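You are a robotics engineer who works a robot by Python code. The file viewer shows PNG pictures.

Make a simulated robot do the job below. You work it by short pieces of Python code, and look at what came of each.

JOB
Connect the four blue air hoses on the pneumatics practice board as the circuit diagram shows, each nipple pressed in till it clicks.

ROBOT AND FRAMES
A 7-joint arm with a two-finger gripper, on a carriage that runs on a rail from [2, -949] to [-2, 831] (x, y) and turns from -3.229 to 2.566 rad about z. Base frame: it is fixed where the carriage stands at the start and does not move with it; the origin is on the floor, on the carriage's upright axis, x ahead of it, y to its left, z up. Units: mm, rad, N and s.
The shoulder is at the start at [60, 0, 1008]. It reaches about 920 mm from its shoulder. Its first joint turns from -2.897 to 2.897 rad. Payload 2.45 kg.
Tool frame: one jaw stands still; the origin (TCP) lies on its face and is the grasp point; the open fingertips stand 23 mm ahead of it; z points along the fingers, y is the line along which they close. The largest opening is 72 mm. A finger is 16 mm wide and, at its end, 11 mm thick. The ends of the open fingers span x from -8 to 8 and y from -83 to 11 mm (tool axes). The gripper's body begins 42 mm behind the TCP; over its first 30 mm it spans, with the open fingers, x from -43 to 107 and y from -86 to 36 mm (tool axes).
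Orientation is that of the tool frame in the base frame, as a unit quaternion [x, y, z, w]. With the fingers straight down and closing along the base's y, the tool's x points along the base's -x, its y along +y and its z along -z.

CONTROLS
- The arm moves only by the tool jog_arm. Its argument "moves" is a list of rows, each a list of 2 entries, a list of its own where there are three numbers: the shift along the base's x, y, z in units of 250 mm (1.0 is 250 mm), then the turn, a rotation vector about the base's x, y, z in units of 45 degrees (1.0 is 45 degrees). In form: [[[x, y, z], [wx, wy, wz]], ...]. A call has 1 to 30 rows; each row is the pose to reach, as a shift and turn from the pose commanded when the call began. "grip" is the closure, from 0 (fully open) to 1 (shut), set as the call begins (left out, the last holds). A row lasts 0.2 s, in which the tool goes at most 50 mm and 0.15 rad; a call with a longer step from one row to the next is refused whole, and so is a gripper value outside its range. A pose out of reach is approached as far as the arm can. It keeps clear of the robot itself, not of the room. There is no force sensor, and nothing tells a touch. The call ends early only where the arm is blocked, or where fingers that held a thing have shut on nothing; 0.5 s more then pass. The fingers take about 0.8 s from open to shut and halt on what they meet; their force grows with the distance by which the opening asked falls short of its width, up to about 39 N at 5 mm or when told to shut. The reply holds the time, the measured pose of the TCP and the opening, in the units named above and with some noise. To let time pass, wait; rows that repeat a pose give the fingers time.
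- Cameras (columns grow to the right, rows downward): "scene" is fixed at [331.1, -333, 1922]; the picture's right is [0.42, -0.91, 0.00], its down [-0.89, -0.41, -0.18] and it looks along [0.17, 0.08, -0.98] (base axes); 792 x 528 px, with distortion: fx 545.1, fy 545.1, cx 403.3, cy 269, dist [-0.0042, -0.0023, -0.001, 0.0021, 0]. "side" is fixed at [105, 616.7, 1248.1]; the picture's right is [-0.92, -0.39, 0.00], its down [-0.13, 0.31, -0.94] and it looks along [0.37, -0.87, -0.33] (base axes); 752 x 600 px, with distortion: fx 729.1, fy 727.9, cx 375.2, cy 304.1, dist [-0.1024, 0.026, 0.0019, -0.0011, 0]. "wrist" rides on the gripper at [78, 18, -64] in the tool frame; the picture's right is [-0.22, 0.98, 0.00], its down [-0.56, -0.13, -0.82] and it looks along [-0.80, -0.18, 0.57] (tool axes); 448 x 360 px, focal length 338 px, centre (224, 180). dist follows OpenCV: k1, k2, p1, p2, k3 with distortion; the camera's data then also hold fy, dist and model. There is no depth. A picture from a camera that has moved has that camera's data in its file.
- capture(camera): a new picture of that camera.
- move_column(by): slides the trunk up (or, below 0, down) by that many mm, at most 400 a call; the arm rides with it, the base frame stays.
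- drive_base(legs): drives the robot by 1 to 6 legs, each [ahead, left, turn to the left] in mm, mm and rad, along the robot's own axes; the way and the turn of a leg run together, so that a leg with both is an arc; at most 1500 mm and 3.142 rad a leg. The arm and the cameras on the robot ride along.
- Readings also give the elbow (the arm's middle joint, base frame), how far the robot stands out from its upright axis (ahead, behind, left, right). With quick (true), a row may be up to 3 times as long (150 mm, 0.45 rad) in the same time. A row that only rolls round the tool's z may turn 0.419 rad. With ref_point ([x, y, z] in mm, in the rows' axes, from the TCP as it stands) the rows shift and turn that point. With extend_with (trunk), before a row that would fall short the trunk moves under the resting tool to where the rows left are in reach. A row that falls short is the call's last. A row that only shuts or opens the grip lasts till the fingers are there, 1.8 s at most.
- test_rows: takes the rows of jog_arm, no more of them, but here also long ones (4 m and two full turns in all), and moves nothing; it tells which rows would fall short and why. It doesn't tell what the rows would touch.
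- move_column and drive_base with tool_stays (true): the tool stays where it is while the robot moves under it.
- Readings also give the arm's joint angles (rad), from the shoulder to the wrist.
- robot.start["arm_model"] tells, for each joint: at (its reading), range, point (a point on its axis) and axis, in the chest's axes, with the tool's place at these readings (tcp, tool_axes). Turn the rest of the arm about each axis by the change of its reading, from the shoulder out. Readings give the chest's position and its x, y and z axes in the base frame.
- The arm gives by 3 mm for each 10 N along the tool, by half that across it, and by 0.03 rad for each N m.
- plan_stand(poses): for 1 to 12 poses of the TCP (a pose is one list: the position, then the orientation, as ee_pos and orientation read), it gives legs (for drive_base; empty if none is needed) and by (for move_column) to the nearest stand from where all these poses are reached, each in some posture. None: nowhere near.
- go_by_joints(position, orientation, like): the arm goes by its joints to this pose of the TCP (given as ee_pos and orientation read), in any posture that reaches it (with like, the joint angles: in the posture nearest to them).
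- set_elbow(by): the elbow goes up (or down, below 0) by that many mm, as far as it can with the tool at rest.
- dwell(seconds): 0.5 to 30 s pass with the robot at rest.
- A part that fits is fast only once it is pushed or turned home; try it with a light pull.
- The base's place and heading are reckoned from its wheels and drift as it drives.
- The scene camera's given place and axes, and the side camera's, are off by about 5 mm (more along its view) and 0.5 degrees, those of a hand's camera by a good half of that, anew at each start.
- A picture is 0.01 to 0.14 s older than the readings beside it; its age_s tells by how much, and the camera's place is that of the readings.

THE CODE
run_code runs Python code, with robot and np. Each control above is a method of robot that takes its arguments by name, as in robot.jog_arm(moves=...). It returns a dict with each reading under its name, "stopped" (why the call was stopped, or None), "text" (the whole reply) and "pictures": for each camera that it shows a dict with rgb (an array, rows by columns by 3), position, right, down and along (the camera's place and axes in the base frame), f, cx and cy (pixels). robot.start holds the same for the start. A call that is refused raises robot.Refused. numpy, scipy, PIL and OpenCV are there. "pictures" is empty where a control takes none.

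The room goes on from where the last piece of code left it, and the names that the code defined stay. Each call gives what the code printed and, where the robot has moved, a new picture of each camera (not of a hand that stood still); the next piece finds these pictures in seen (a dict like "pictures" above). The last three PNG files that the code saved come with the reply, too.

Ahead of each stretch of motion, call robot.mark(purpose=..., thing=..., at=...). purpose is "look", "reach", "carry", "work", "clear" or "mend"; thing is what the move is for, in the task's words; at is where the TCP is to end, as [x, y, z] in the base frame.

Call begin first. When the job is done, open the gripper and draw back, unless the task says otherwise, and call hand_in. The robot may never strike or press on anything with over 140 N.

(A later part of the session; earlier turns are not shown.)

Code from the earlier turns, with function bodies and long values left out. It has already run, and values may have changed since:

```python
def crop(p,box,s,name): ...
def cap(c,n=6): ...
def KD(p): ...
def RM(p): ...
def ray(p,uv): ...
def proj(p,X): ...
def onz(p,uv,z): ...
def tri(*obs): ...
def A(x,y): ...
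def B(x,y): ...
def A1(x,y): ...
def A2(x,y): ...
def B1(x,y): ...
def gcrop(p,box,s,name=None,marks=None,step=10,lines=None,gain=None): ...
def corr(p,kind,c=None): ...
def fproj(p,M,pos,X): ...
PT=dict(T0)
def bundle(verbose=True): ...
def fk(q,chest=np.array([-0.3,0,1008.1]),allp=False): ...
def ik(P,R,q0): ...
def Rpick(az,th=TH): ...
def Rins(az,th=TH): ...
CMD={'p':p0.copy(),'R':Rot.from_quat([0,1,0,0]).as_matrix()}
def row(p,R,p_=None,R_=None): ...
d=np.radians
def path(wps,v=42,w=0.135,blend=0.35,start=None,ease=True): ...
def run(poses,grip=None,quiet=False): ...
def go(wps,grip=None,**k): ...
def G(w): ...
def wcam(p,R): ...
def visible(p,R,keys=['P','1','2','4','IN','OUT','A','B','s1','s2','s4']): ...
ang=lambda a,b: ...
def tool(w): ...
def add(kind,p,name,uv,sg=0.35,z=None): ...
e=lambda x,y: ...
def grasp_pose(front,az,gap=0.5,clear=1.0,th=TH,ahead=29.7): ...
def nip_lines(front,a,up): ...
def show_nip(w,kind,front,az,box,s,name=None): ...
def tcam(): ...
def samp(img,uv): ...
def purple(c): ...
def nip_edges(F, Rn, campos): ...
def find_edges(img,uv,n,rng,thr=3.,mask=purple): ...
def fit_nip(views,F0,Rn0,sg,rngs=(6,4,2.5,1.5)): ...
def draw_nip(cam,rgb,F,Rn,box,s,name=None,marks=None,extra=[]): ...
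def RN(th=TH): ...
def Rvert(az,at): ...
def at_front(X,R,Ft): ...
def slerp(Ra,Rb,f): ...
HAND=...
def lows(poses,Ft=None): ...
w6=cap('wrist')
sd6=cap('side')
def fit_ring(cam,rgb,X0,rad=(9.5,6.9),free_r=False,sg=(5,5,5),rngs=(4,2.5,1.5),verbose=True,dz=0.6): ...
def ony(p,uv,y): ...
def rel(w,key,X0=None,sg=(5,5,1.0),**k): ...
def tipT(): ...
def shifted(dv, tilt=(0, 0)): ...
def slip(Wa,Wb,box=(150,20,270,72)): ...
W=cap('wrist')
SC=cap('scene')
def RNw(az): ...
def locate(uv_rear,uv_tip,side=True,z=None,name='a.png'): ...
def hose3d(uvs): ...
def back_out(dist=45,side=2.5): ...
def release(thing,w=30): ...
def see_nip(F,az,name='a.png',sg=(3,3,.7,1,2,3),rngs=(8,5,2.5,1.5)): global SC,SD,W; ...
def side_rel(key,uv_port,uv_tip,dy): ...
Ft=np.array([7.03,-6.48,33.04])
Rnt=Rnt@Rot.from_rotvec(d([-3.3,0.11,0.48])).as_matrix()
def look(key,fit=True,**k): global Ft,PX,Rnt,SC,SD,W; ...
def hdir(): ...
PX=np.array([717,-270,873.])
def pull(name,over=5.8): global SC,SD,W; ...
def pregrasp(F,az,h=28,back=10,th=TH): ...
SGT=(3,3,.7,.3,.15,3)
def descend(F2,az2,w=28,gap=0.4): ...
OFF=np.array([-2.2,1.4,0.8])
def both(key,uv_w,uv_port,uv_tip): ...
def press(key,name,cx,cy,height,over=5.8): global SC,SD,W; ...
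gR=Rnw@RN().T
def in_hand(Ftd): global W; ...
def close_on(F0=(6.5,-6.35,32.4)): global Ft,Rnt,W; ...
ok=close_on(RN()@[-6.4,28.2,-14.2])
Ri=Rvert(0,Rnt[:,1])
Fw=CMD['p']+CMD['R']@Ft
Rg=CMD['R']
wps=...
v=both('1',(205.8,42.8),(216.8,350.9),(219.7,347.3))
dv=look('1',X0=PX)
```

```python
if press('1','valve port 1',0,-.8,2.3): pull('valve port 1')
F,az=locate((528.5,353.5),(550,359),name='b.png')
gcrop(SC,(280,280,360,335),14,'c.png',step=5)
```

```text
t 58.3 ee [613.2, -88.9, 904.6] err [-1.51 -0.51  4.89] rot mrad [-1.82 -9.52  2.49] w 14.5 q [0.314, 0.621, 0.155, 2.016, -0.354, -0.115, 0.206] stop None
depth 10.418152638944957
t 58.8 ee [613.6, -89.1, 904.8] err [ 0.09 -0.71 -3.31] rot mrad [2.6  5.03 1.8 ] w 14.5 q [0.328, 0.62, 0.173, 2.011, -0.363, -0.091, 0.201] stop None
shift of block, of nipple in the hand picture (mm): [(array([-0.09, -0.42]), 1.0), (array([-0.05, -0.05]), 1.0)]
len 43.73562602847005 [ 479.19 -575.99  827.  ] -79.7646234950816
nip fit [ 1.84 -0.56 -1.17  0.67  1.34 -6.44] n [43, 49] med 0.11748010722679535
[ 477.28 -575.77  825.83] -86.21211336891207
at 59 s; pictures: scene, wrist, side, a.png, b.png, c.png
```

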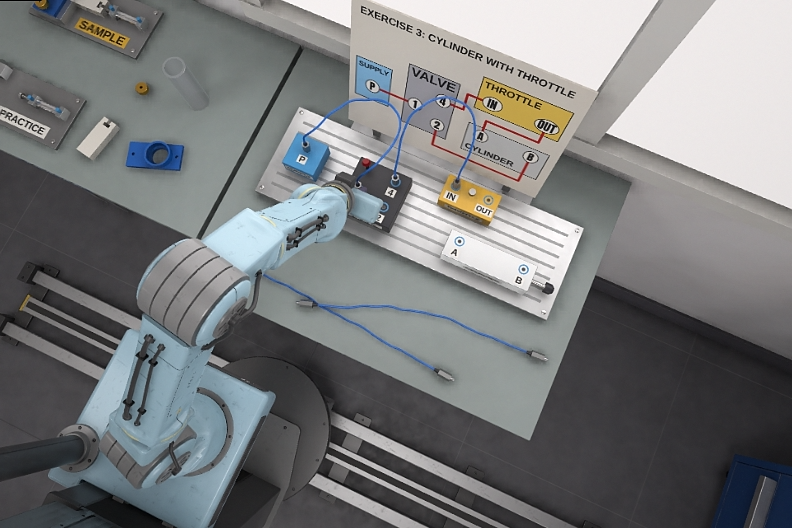

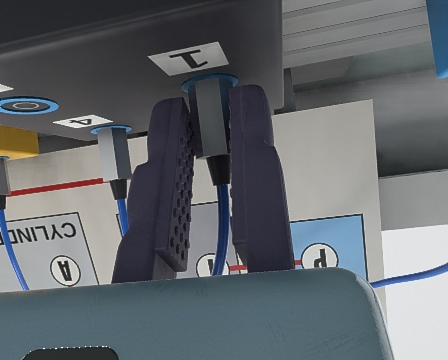

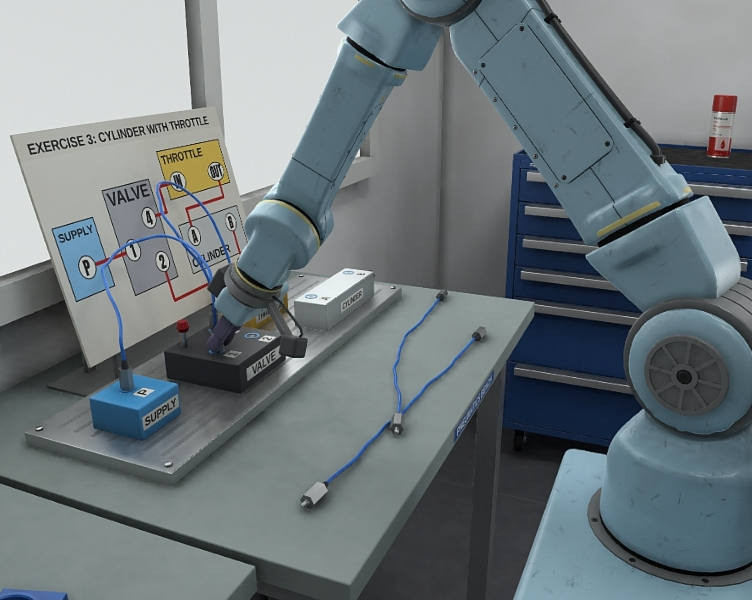

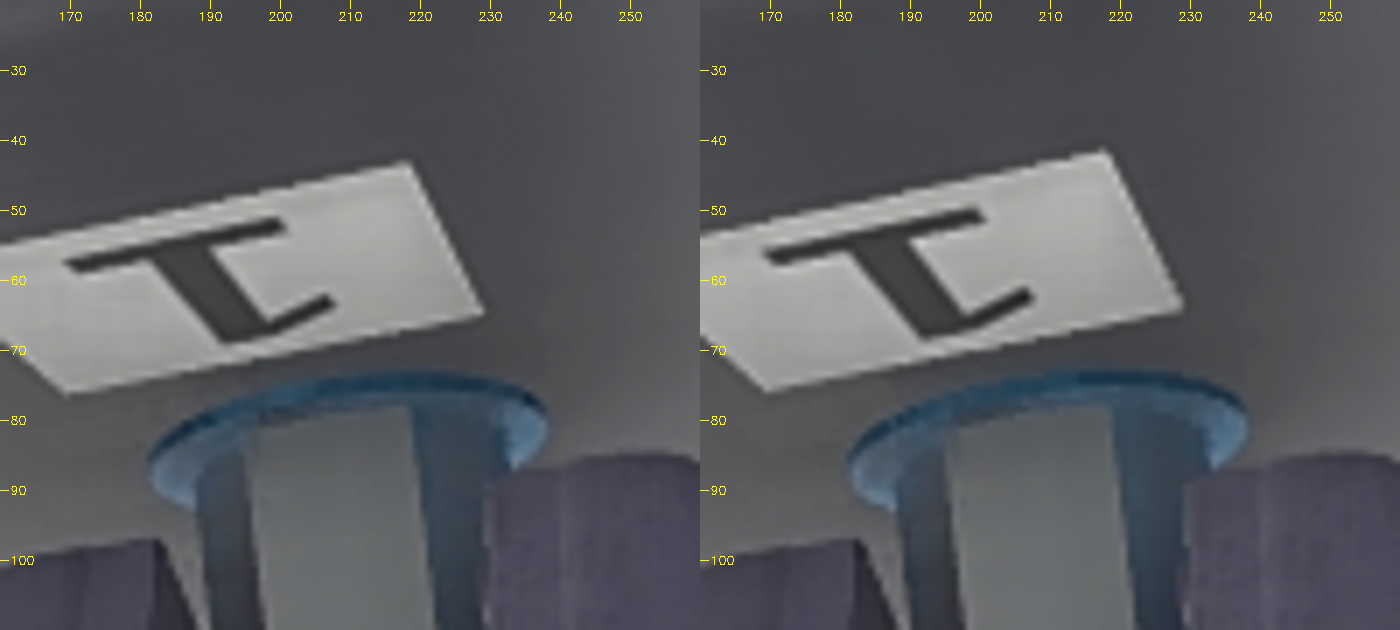

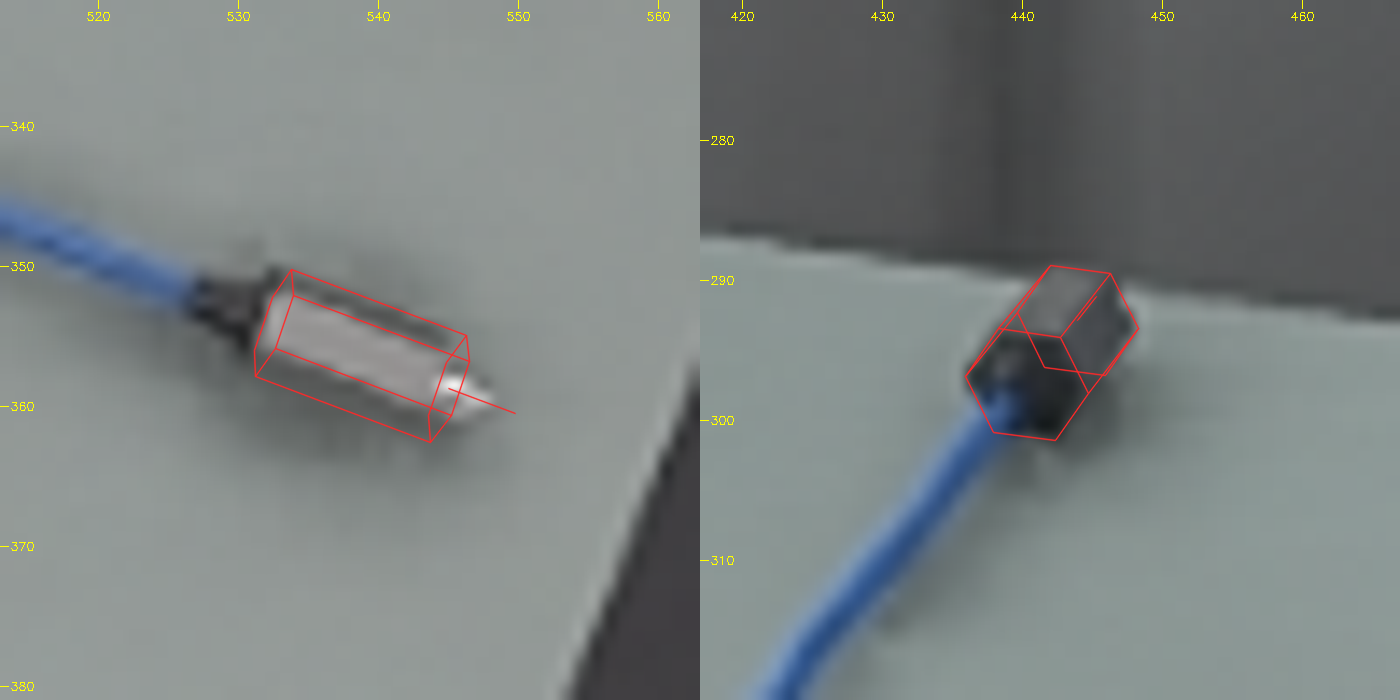

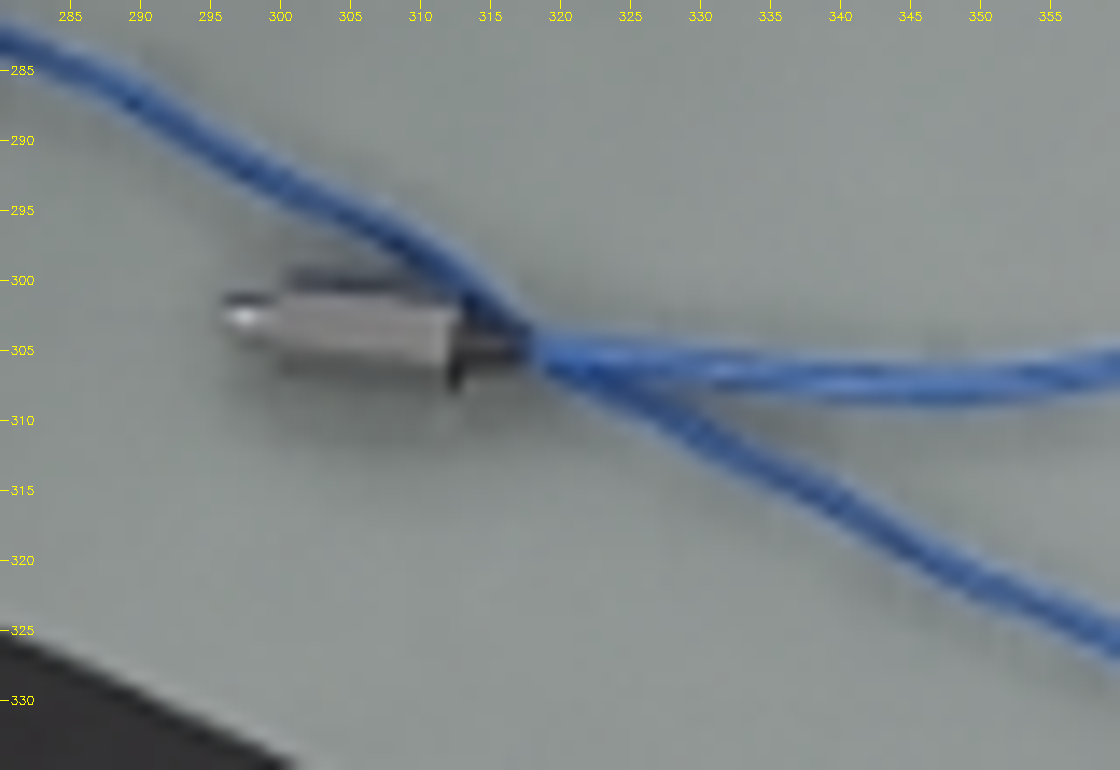

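```python
F=np.array([477.0,-573.5,827.]); az=d(-86.3)
release('second hose nipple in valve port 1',w=27)
pre=pregrasp(F,az)
wps=[back_out(50,2)+(25,),(np.array([525,-210,965.]),slerp(CMD['R'],pre[1],.25)),(pre[0]+[5,60,35],slerp(CMD['R'],pre[1],.9)),pre]
lows(path(wps)[2::2])
robot.mark(purpose='reach',thing='right nipple of the third blue hose',at=grasp_pose(F,az)[0].tolist())
r=go(wps)
F2,az2=see_nip(F,az,sg=SGT,rngs=(6,4,2.5,1.5))
```

```text
t 59.5 ee [614.5, -88.5, 905.7] err [-0.01 -1.11  0.09] rot mrad [-2.42  0.61  4.41] w 27.3 q [0.312, 0.62, 0.159, 2.009, -0.36, -0.096, 0.201] stop None
[ 577. -104.  949.] {'ftip': [582, -94, 925], 'body': [533, -69, 970], 'box': [587, -81, 1012], 'cam': [473, -73, 944]}
[ 547. -166.  958.] {'ftip': [547, -159, 933], 'body': [500, -134, 981], 'box': [561, -131, 1015], 'cam': [440, -151, 966]}
[ 522. -225.  961.] {'ftip': [517, -222, 935], 'body': [474, -197, 986], 'box': [537, -180, 1009], 'cam': [416, -225, 983]}
[ 511. -276.  950.] {'ftip': [515, -269, 924], 'body': [501, -223, 977], 'box': [524, -222, 988], 'cam': [410, -287, 988]}
[ 499. -326.  938.] {'ftip': [499, -323, 911], 'body': [485, -272, 959], 'box': [509, -265, 965], 'cam': [408, -346, 993]}
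[ 488. -377.  926.] {'ftip': [484, -379, 900], 'body': [468, -323, 941], 'box': [491, -312, 943], 'cam': [409, -401, 997]}
[ 477. -428.  914.] {'ftip': [470, -435, 890], 'body': [450, -375, 924], 'box': [471, -361, 921], 'cam': [413, -450, 999]}
[ 467. -482.  899.] {'ftip': [457, -494, 876], 'body': [432, -433, 904], 'box': [450, -417, 896], 'cam': [419, -499, 995]}
[ 462. -535.  869.] {'ftip': [452, -550, 849], 'body': [423, -489, 873], 'box': [478, -470, 861], 'cam': [458, -516, 970]}
t 63.8 ee [460.4, -535.5, 870.0] err [-1.48 -0.81  1.25] rot mrad [ 7.36 -1.24 -0.01] w 27.3 q [0.696, 0.915, -0.127, 1.663, -2.077, 0.628, -0.771] stop None
nip fit [ 1.16 -0.84  0.28 -0.01  0.02 -0.22] n [39] med 0.12106950729728708
F [ 475.79 -572.74  827.28] az -86.51757573972353 tool-cmd [-0.57  0.81  0.66] F in cmd frame [ 476.36 -573.56  826.62] in tool [-11.5  -11.98  56.73]
at 64 s; pictures: scene, wrist, side, a.png
```

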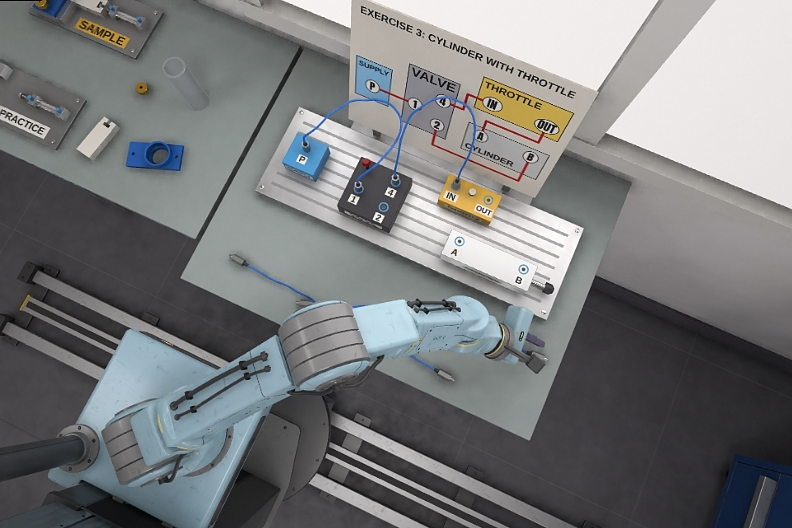

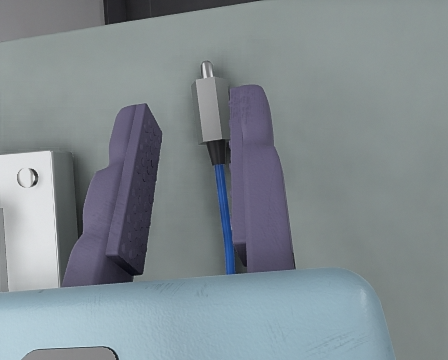

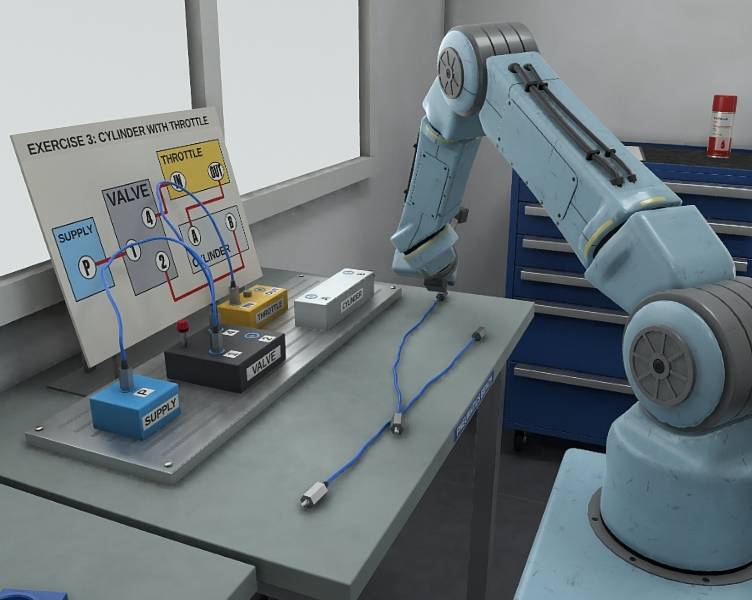

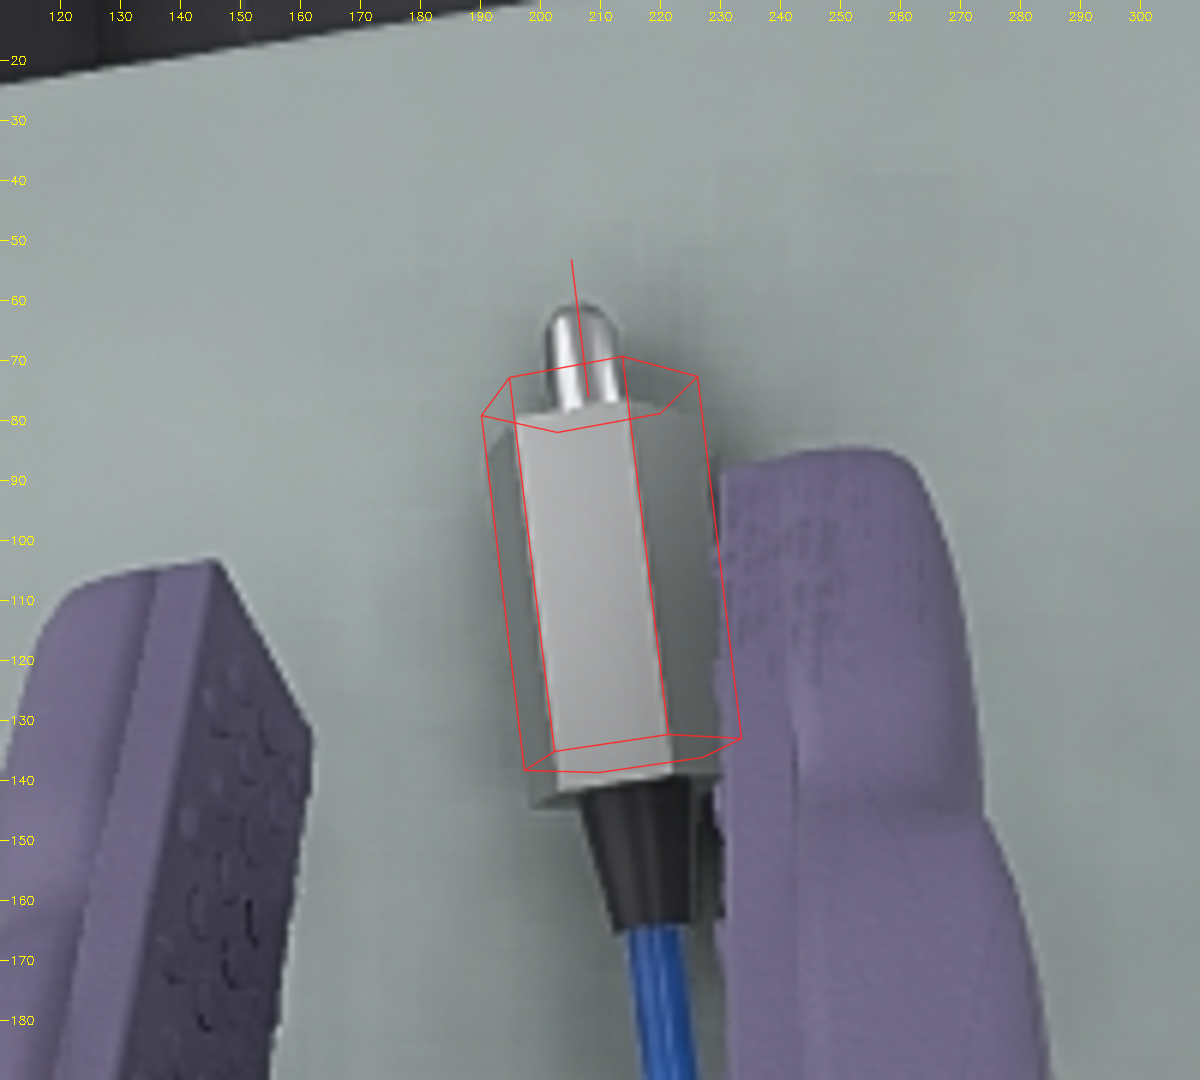

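```python
F2,az2=see_nip(np.array([475.6,-569.8,827.2]),az2,sg=SGT,rngs=(3,2,1.5),name='b.png')
def descend(F2,az2,gap=0.4):
    gp,gR=grasp_pose(F2,az2,gap=gap,ahead=29.7,clear=1.0); av=np.array([np.cos(az2),np.sin(az2),0])
    return go([(gp-3*av+[0,0,10]+1.0*gR[:,1],gR,20),(gp,gR,8)],blend=.15)
r=descend(F2,az2,gap=0.5)
Fq,Rq=in_hand(RN()@[-8.6,29.7,-13.7])
```

```text
nip fit [-0.08  0.13 -0.19 -0.06  0.    0.18] n [76] med 0.10096806646724642
F [ 475.69 -569.93  827.01] az -86.33826591648068 tool-cmd [-0.57  0.81  0.66] F in cmd frame [ 476.26 -570.74  826.35] in tool [-13.35 -12.07  54.58]
t 65.0 ee [464.9, -542.9, 840.0] err [-0.9  -1.25 -0.75] rot mrad [ 4.89 -2.63 -1.9 ] w 27.3 q [0.702, 0.984, -0.126, 1.618, -2.112, 0.635, -0.726] stop None
nip fit [ 1.12  0.12  0.58 -0.14  0.01 -0.27] n [63] med 0.1077240286395272
nipple in tool: side, ahead, up [ -7.48  29.82 -13.12]
at 65 s; pictures: scene, wrist, side, b.png, a.png
```

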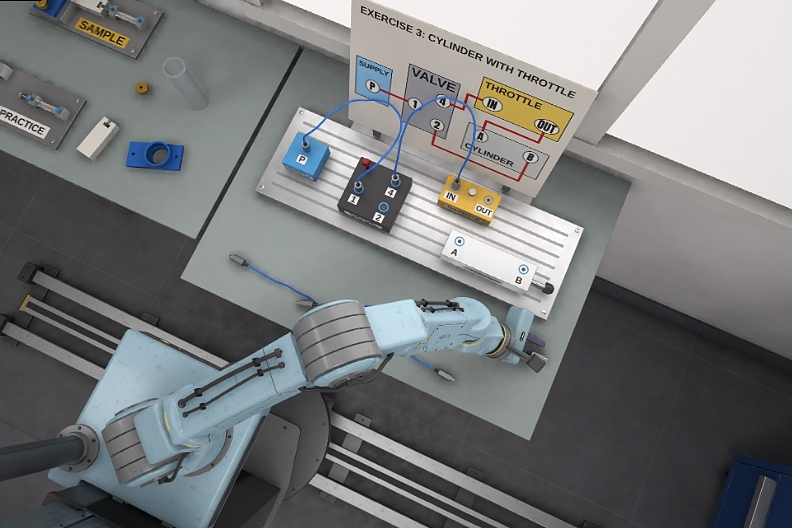

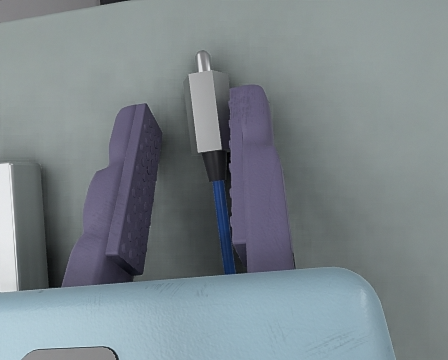

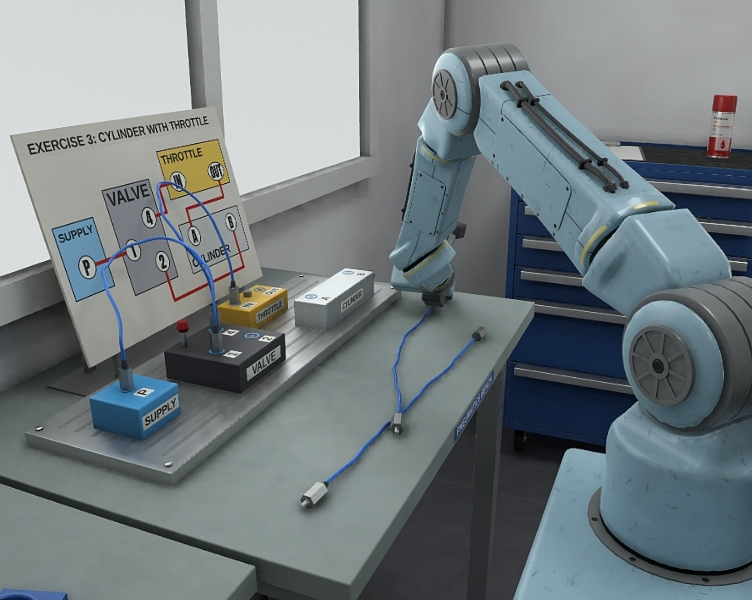

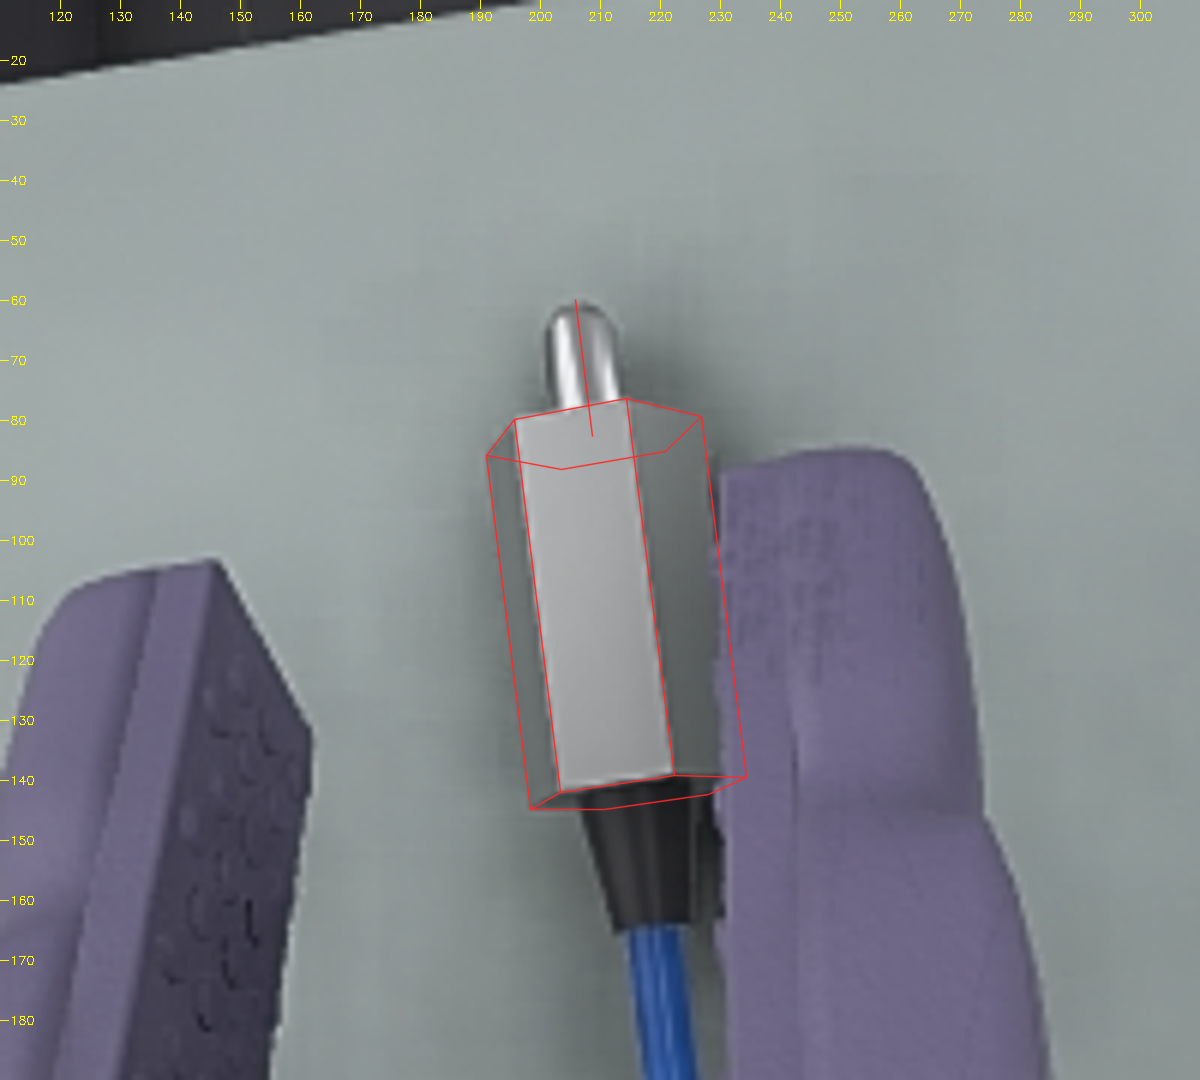

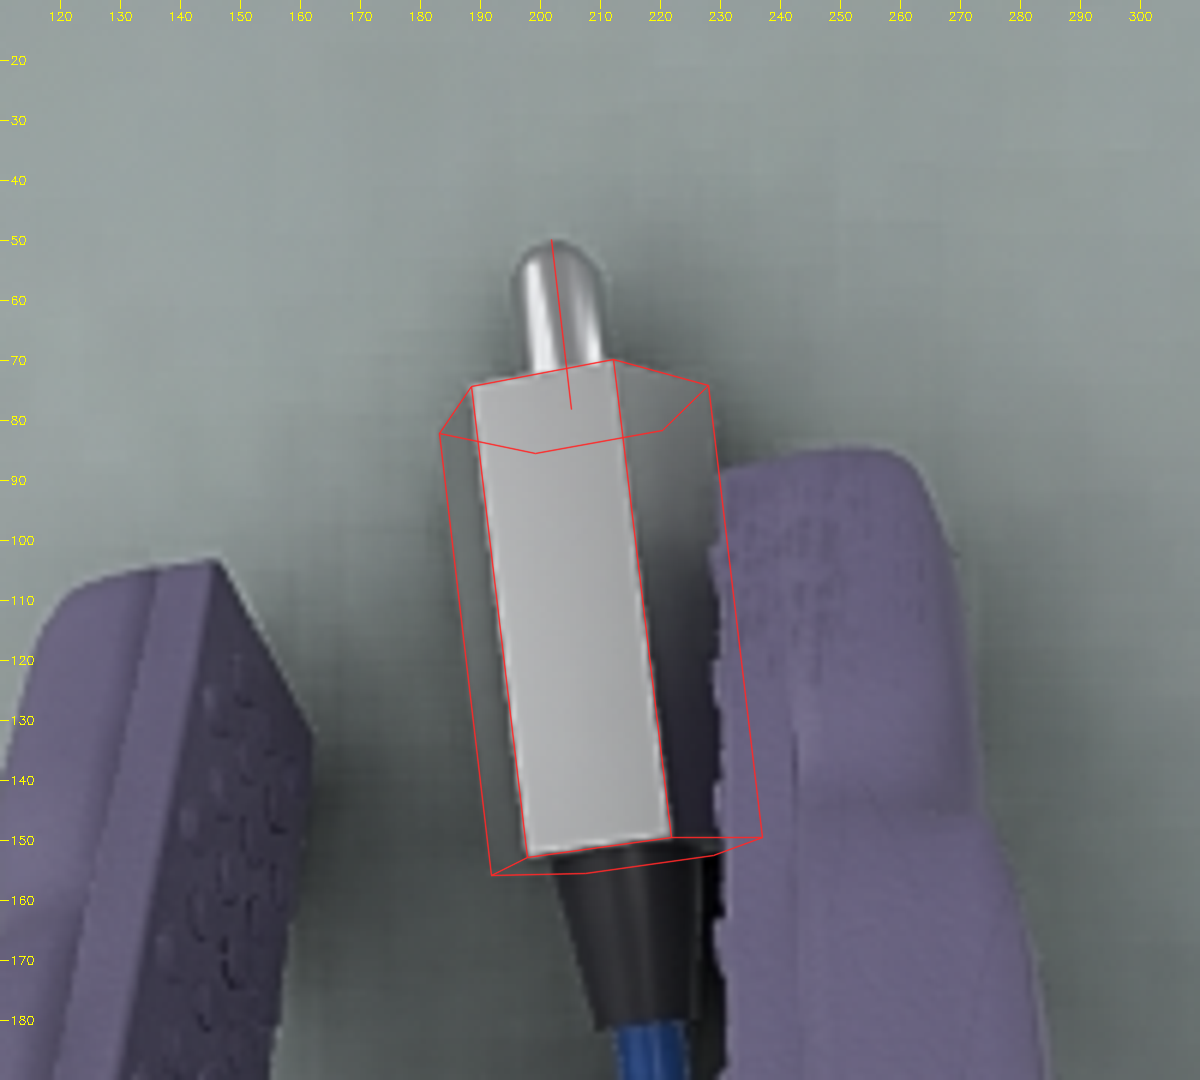

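```python
ok=close_on(RN()@[-6.4,29.8,-13.2]); print(ok)
cw=corr(w6,'wrist'); M=RM(w6)
box=np.array([w6['position']+M.T@[x,y,z] for x in(-16,16) for y in(-13,13) for z in(0,-26)])
gcrop(sd6,(270,280,330,330),14,'a.png',marks=proj(corr(sd6,'side'),box))
p_,R_=tool(w6); HAND['cam']=((box-p_)@R_).tolist(); print(np.array(HAND['cam']))
Ri=Rvert(d(30),Rnt[:,1]); Fw=CMD['p']+CMD['R']@Ft; Rg=CMD['R']; hv=np.array([np.cos(d(30)),np.sin(d(30)),0])
OFFt=np.array([-1.0,1.8,0.3])
wps=[at_front(Fw+[4,7,32],Rg,Ft)+(22,),at_front([555,-475,930],slerp(Rg,Ri,.5),Ft),at_front([665,-375,925],slerp(Rg,Ri,.95),Ft),at_front(PT['OUT']+OFFt-6*hv+[0,0,17],Ri,Ft)+(18,)]
lows(path(wps),Ft); lows([at_front(PT['OUT'],Ri,Ft)],Ft)
print(robot.test_rows(moves=[row(*s) for s in path(wps)])['text'])
```

```text
t 65.7 ee [464.9, -543.0, 840.0] err [-0.9  -1.35 -0.75] rot mrad [ 4.89 -2.63 -1.9 ] w 14.7 q [0.702, 0.984, -0.126, 1.618, -2.114, 0.635, -0.726] stop None
nip fit [-0.06 -0.12  0.37 -0.02 -0.12 -0.37] n [51] med 0.10272395993056618
Ft [ 6.51 -6.46 31.68] [ -6.46  29.68 -12.83] [0.57 0.01 0.82]
True
[[ 88.78   3.63 -53.24]
 [109.57   8.31 -68.14]
 [ 74.25   0.35 -74.56]
 [ 95.04   5.04 -89.45]
 [ 81.75  34.85 -53.24]
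 [102.54  39.53 -68.14]
 [ 67.22  31.57 -74.56]
 [ 88.01  36.26 -89.45]]
[ 476. -568.  840.] {'ftip': [457, -554, 833], 'body': [428, -493, 857], 'box': [443, -476, 845], 'cam': [433, -544, 950]}
[ 480. -562.  858.] {'ftip': [461, -548, 851], 'body': [433, -487, 876], 'box': [448, -470, 865], 'cam': [436, -540, 969]}
[ 488. -552.  869.] {'ftip': [471, -536, 863], 'body': [444, -476, 892], 'box': [461, -459, 882], 'cam': [441, -537, 979]}
[ 499. -540.  879.] {'ftip': [483, -523, 873], 'body': [458, -465, 907], 'box': [476, -448, 900], 'cam': [446, -533, 987]}
[ 509. -528.  888.] {'ftip': [495, -509, 884], 'body': [471, -453, 921], 'box': [490, -437, 917], 'cam': [450, -528, 994]}
[ 520. -516.  898.] {'ftip': [507, -496, 895], 'body': [484, -442, 937], 'box': [505, -427, 935], 'cam': [455, -523, 1000]}
[ 530. -503.  908.] {'ftip': [519, -482, 906], 'body': [497, -432, 952], 'box': [518, -418, 953], 'cam': [460, -516, 1005]}
[ 541. -490.  918.] {'ftip': [531, -468, 917], 'body': [510, -422, 967], 'box': [532, -409, 970], 'cam': [465, -508, 1010]}
[ 553. -477.  927.] {'ftip': [544, -455, 928], 'body': [523, -412, 981], 'box': [545, -401, 987], 'cam': [471, -499, 1012]}
[ 568. -463.  929.] {'ftip': [560, -440, 932], 'body': [539, -401, 988], 'box': [561, -392, 996], 'cam': [480, -488, 1007]}
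[ 585. -447.  927.] {'ftip': [569, -437, 932], 'body': [527, -428, 989], 'box': [578, -383, 1001], 'cam': [491, -474, 998]}
[ 602. -432.  926.] {'ftip': [586, -421, 931], 'body': [541, -416, 987], 'box': [594, -375, 1005], 'cam': [503, -460, 989]}
[ 619. -416.  925.] {'ftip': [603, -405, 930], 'body': [556, -402, 984], 'box': [610, -367, 1009], 'cam': [515, -444, 980]}
[ 636. -401.  925.] {'ftip': [621, -390, 930], 'body': [571, -389, 981], 'box': [625, -360, 1013], 'cam': [528, -428, 972]}
[ 653. -386.  925.] {'ftip': [638, -374, 930], 'body': [586, -375, 979], 'box': [640, -353, 1016], 'cam': [554, -439, 962]}
[ 669. -373.  922.] {'ftip': [654, -361, 927], 'body': [600, -364, 974], 'box': [653, -346, 1014], 'cam': [566, -425, 952]}
[ 681. -364.  913.] {'ftip': [667, -353, 919], 'body': [612, -355, 964], 'box': [665, -340, 1006], 'cam': [578, -415, 940]}
[ 694. -356.  904.] {'ftip': [679, -344, 910], 'body': [624, -347, 955], 'box': [677, -333, 997], 'cam': [589, -407, 929]}
[ 706. -348.  894.] {'ftip': [692, -336, 901], 'body': [636, -340, 945], 'box': [688, -327, 988], 'cam': [601, -398, 918]}
[ 712. -344.  890.] {'ftip': [698, -332, 896], 'body': [642, -336, 940], 'box': [694, -324, 983], 'cam': [607, -394, 912]}
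[ 718. -343.  873.] {'ftip': [704, -331, 879], 'body': [648, -334, 923], 'box': [701, -322, 966], 'cam': [613, -392, 895]}
every row is in reach
at 66 s; pictures: scene, wrist, side, c.png, a.png
```

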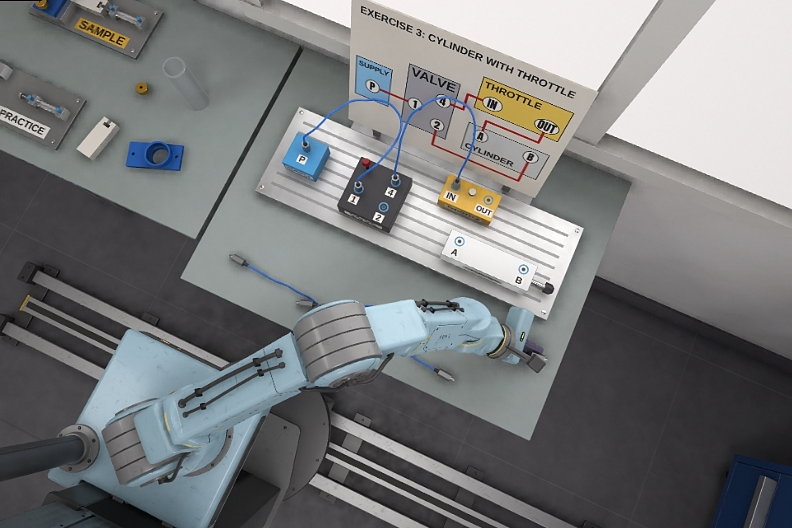

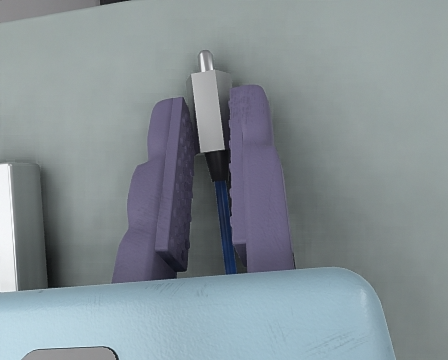

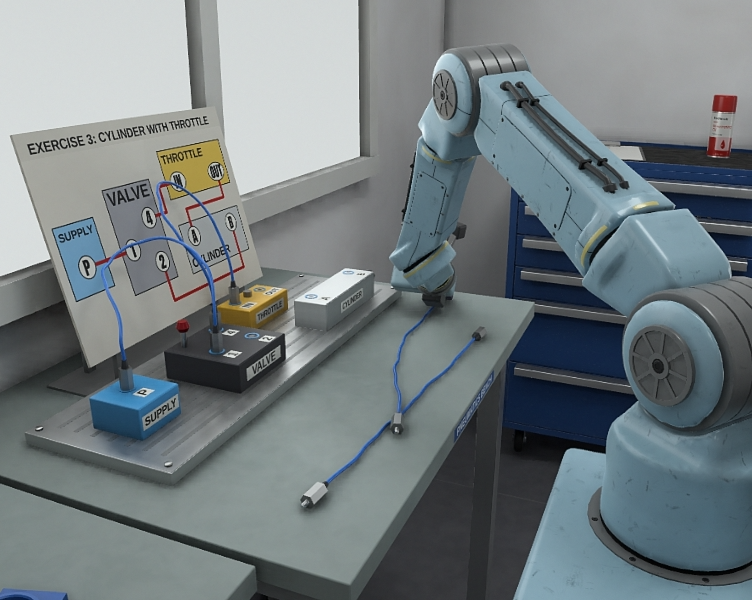

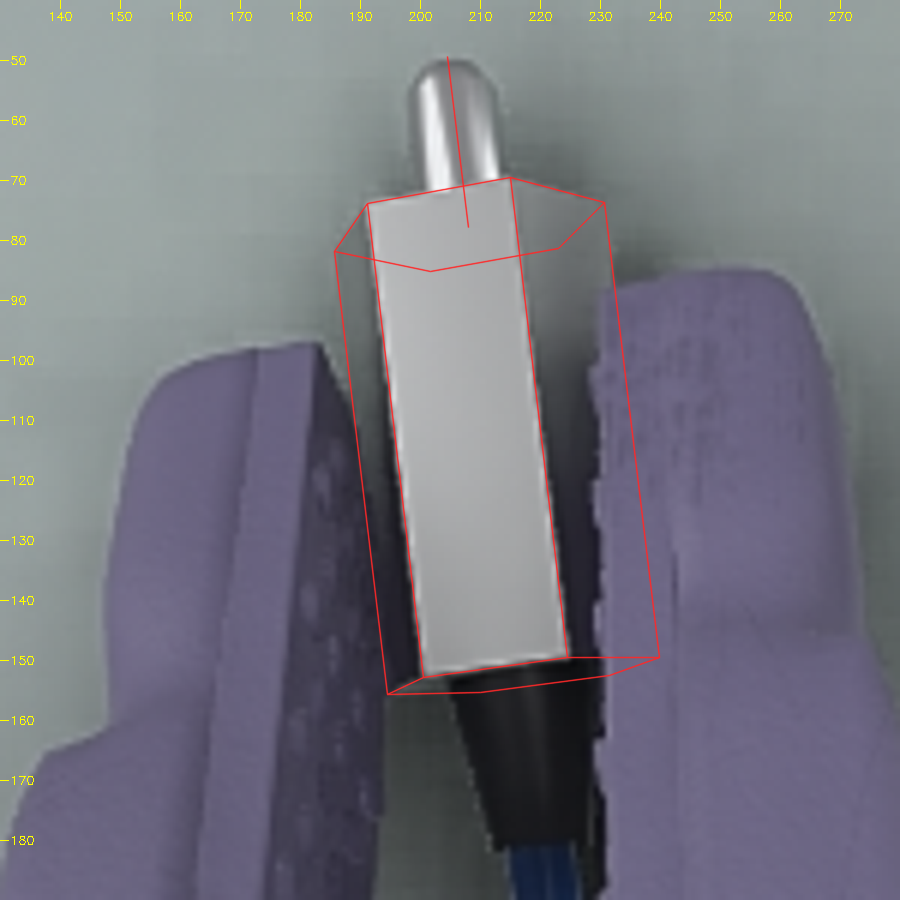

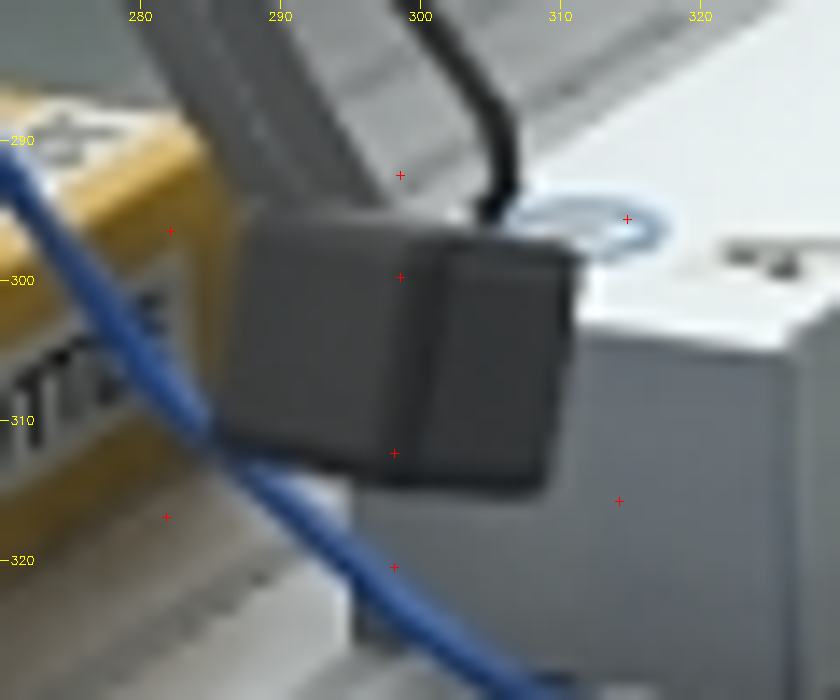

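```python
robot.mark(purpose='carry',thing='third hose nipple to throttle OUT',at=at_front(PT['OUT'],Ri,Ft)[0].tolist())
r=go(wps)
dv=look('OUT',X0=PT['OUT']+OFFt,rngs=(8,4,2.5,1.5))
```

```text
t 70.1 ee [696.8, -345.7, 920.8] err [-1.04 -0.58  1.27] rot mrad [-4.    1.01 -0.5 ] w 13.9 q [0.915, 1.136, 0.724, 0.997, -0.391, 0.998, -1.374] stop None
nip fit [-0.08  0.07  0.11  0.1  -0.21  0.46] n [52] med 0.08697293558314435
Ft [ 6.65 -6.54 31.67] [ 0.57 -0.    0.82]
ring [-2.65 -0.93 -1.01 10.2   7.12] [72, 72] med 0.32
port [ 714.81 -342.39  871.88] tip [ 711.5  -344.88  879.2 ] port-tip [ 3.31  2.49 -7.32] axis [-0.06 -0.75]
at 70 s; pictures: scene, wrist, side, a.png
```

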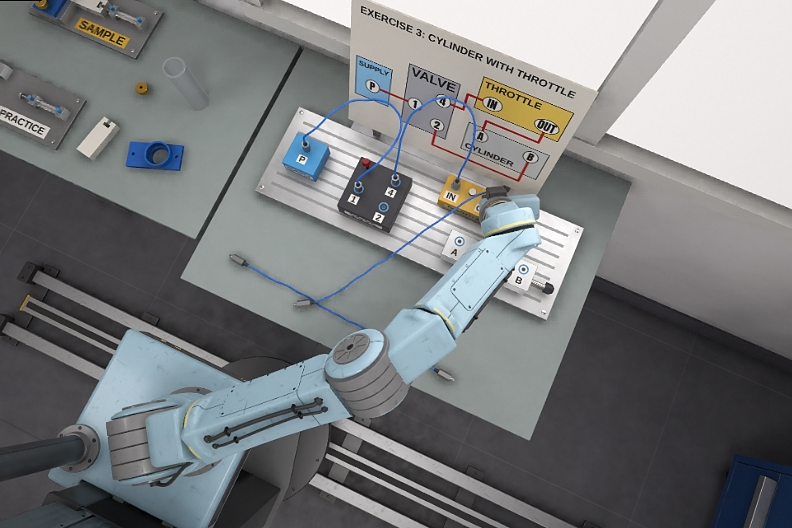

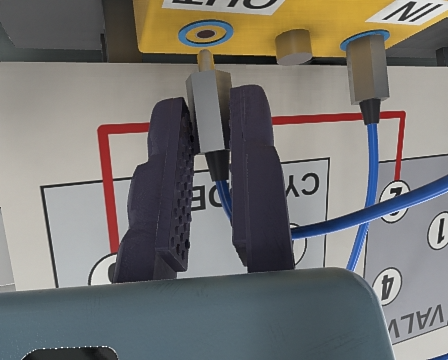

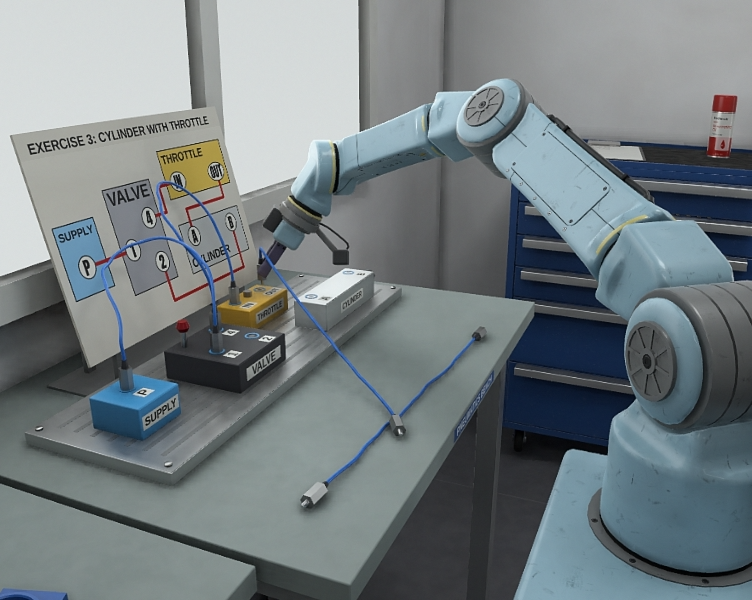

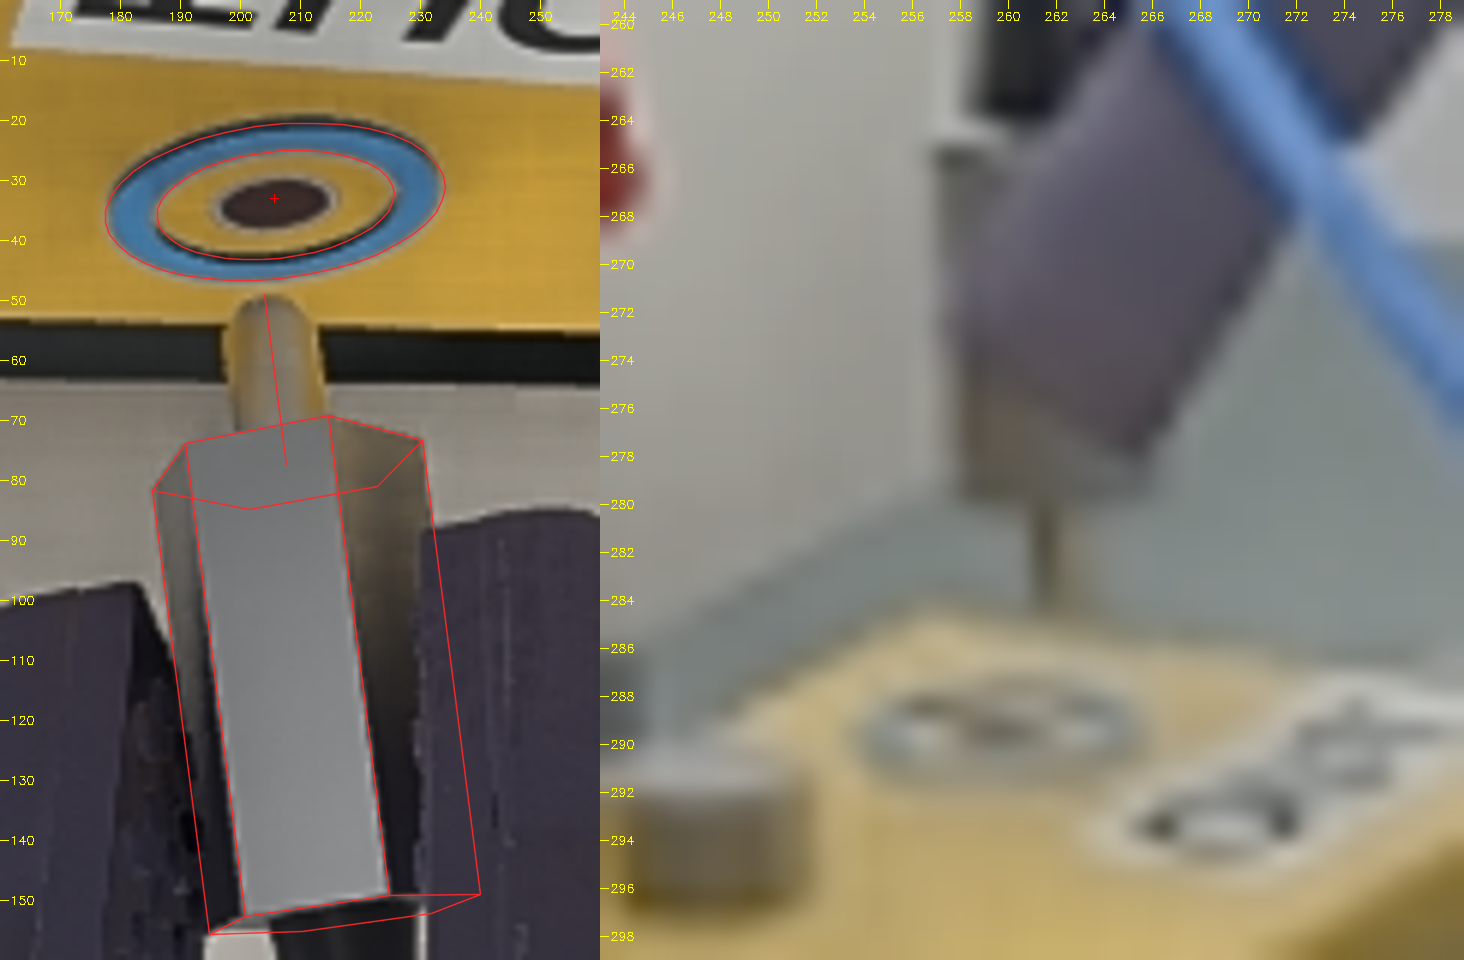

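```python
v=both('OUT',(205.8,33.5),(259.6,289.3),(262.6,284.6))
def unb(dv):
    u=PX-corr(W,'wrist')['position']; return dv+1.4*u/np.linalg.norm(u)
print(unb(dv)); m=(v+unb(dv))/2
r=go([shifted([m[0],m[1],m[2]+2.8],(0,-.5))],v=7)
dv=look('OUT',X0=PX); print(unb(dv))
```

```text
both [ 4.4   2.89 -7.66] [ 0.   -0.01 -0.01 -0.09]
[ 4.51  2.91 -7.9 ]
t 71.1 ee [703.0, -343.1, 915.6] err [ 0.71 -0.53  1.05] rot mrad [-1.29 -2.47  0.61] w 13.9 q [0.906, 1.152, 0.728, 0.981, -0.387, 0.998, -1.375] stop None
nip fit [ 0.04  0.    0.07  0.08 -0.06 -0.08] n [52] med 0.09937923737498165
Ft [ 6.7  -6.5  31.63] [ 0.58 -0.    0.82]
ring [ 0.49  0.27  1.33 10.2   7.12] [67, 68] med 0.4
port [ 715.3  -342.12  873.21] tip [ 717.35 -341.3   875.65] port-tip [-2.05 -0.82 -2.44] axis [ 0.28 -0.04]
[-0.83 -0.4  -2.98]
at 71 s; pictures: scene, wrist, side, a.png
```

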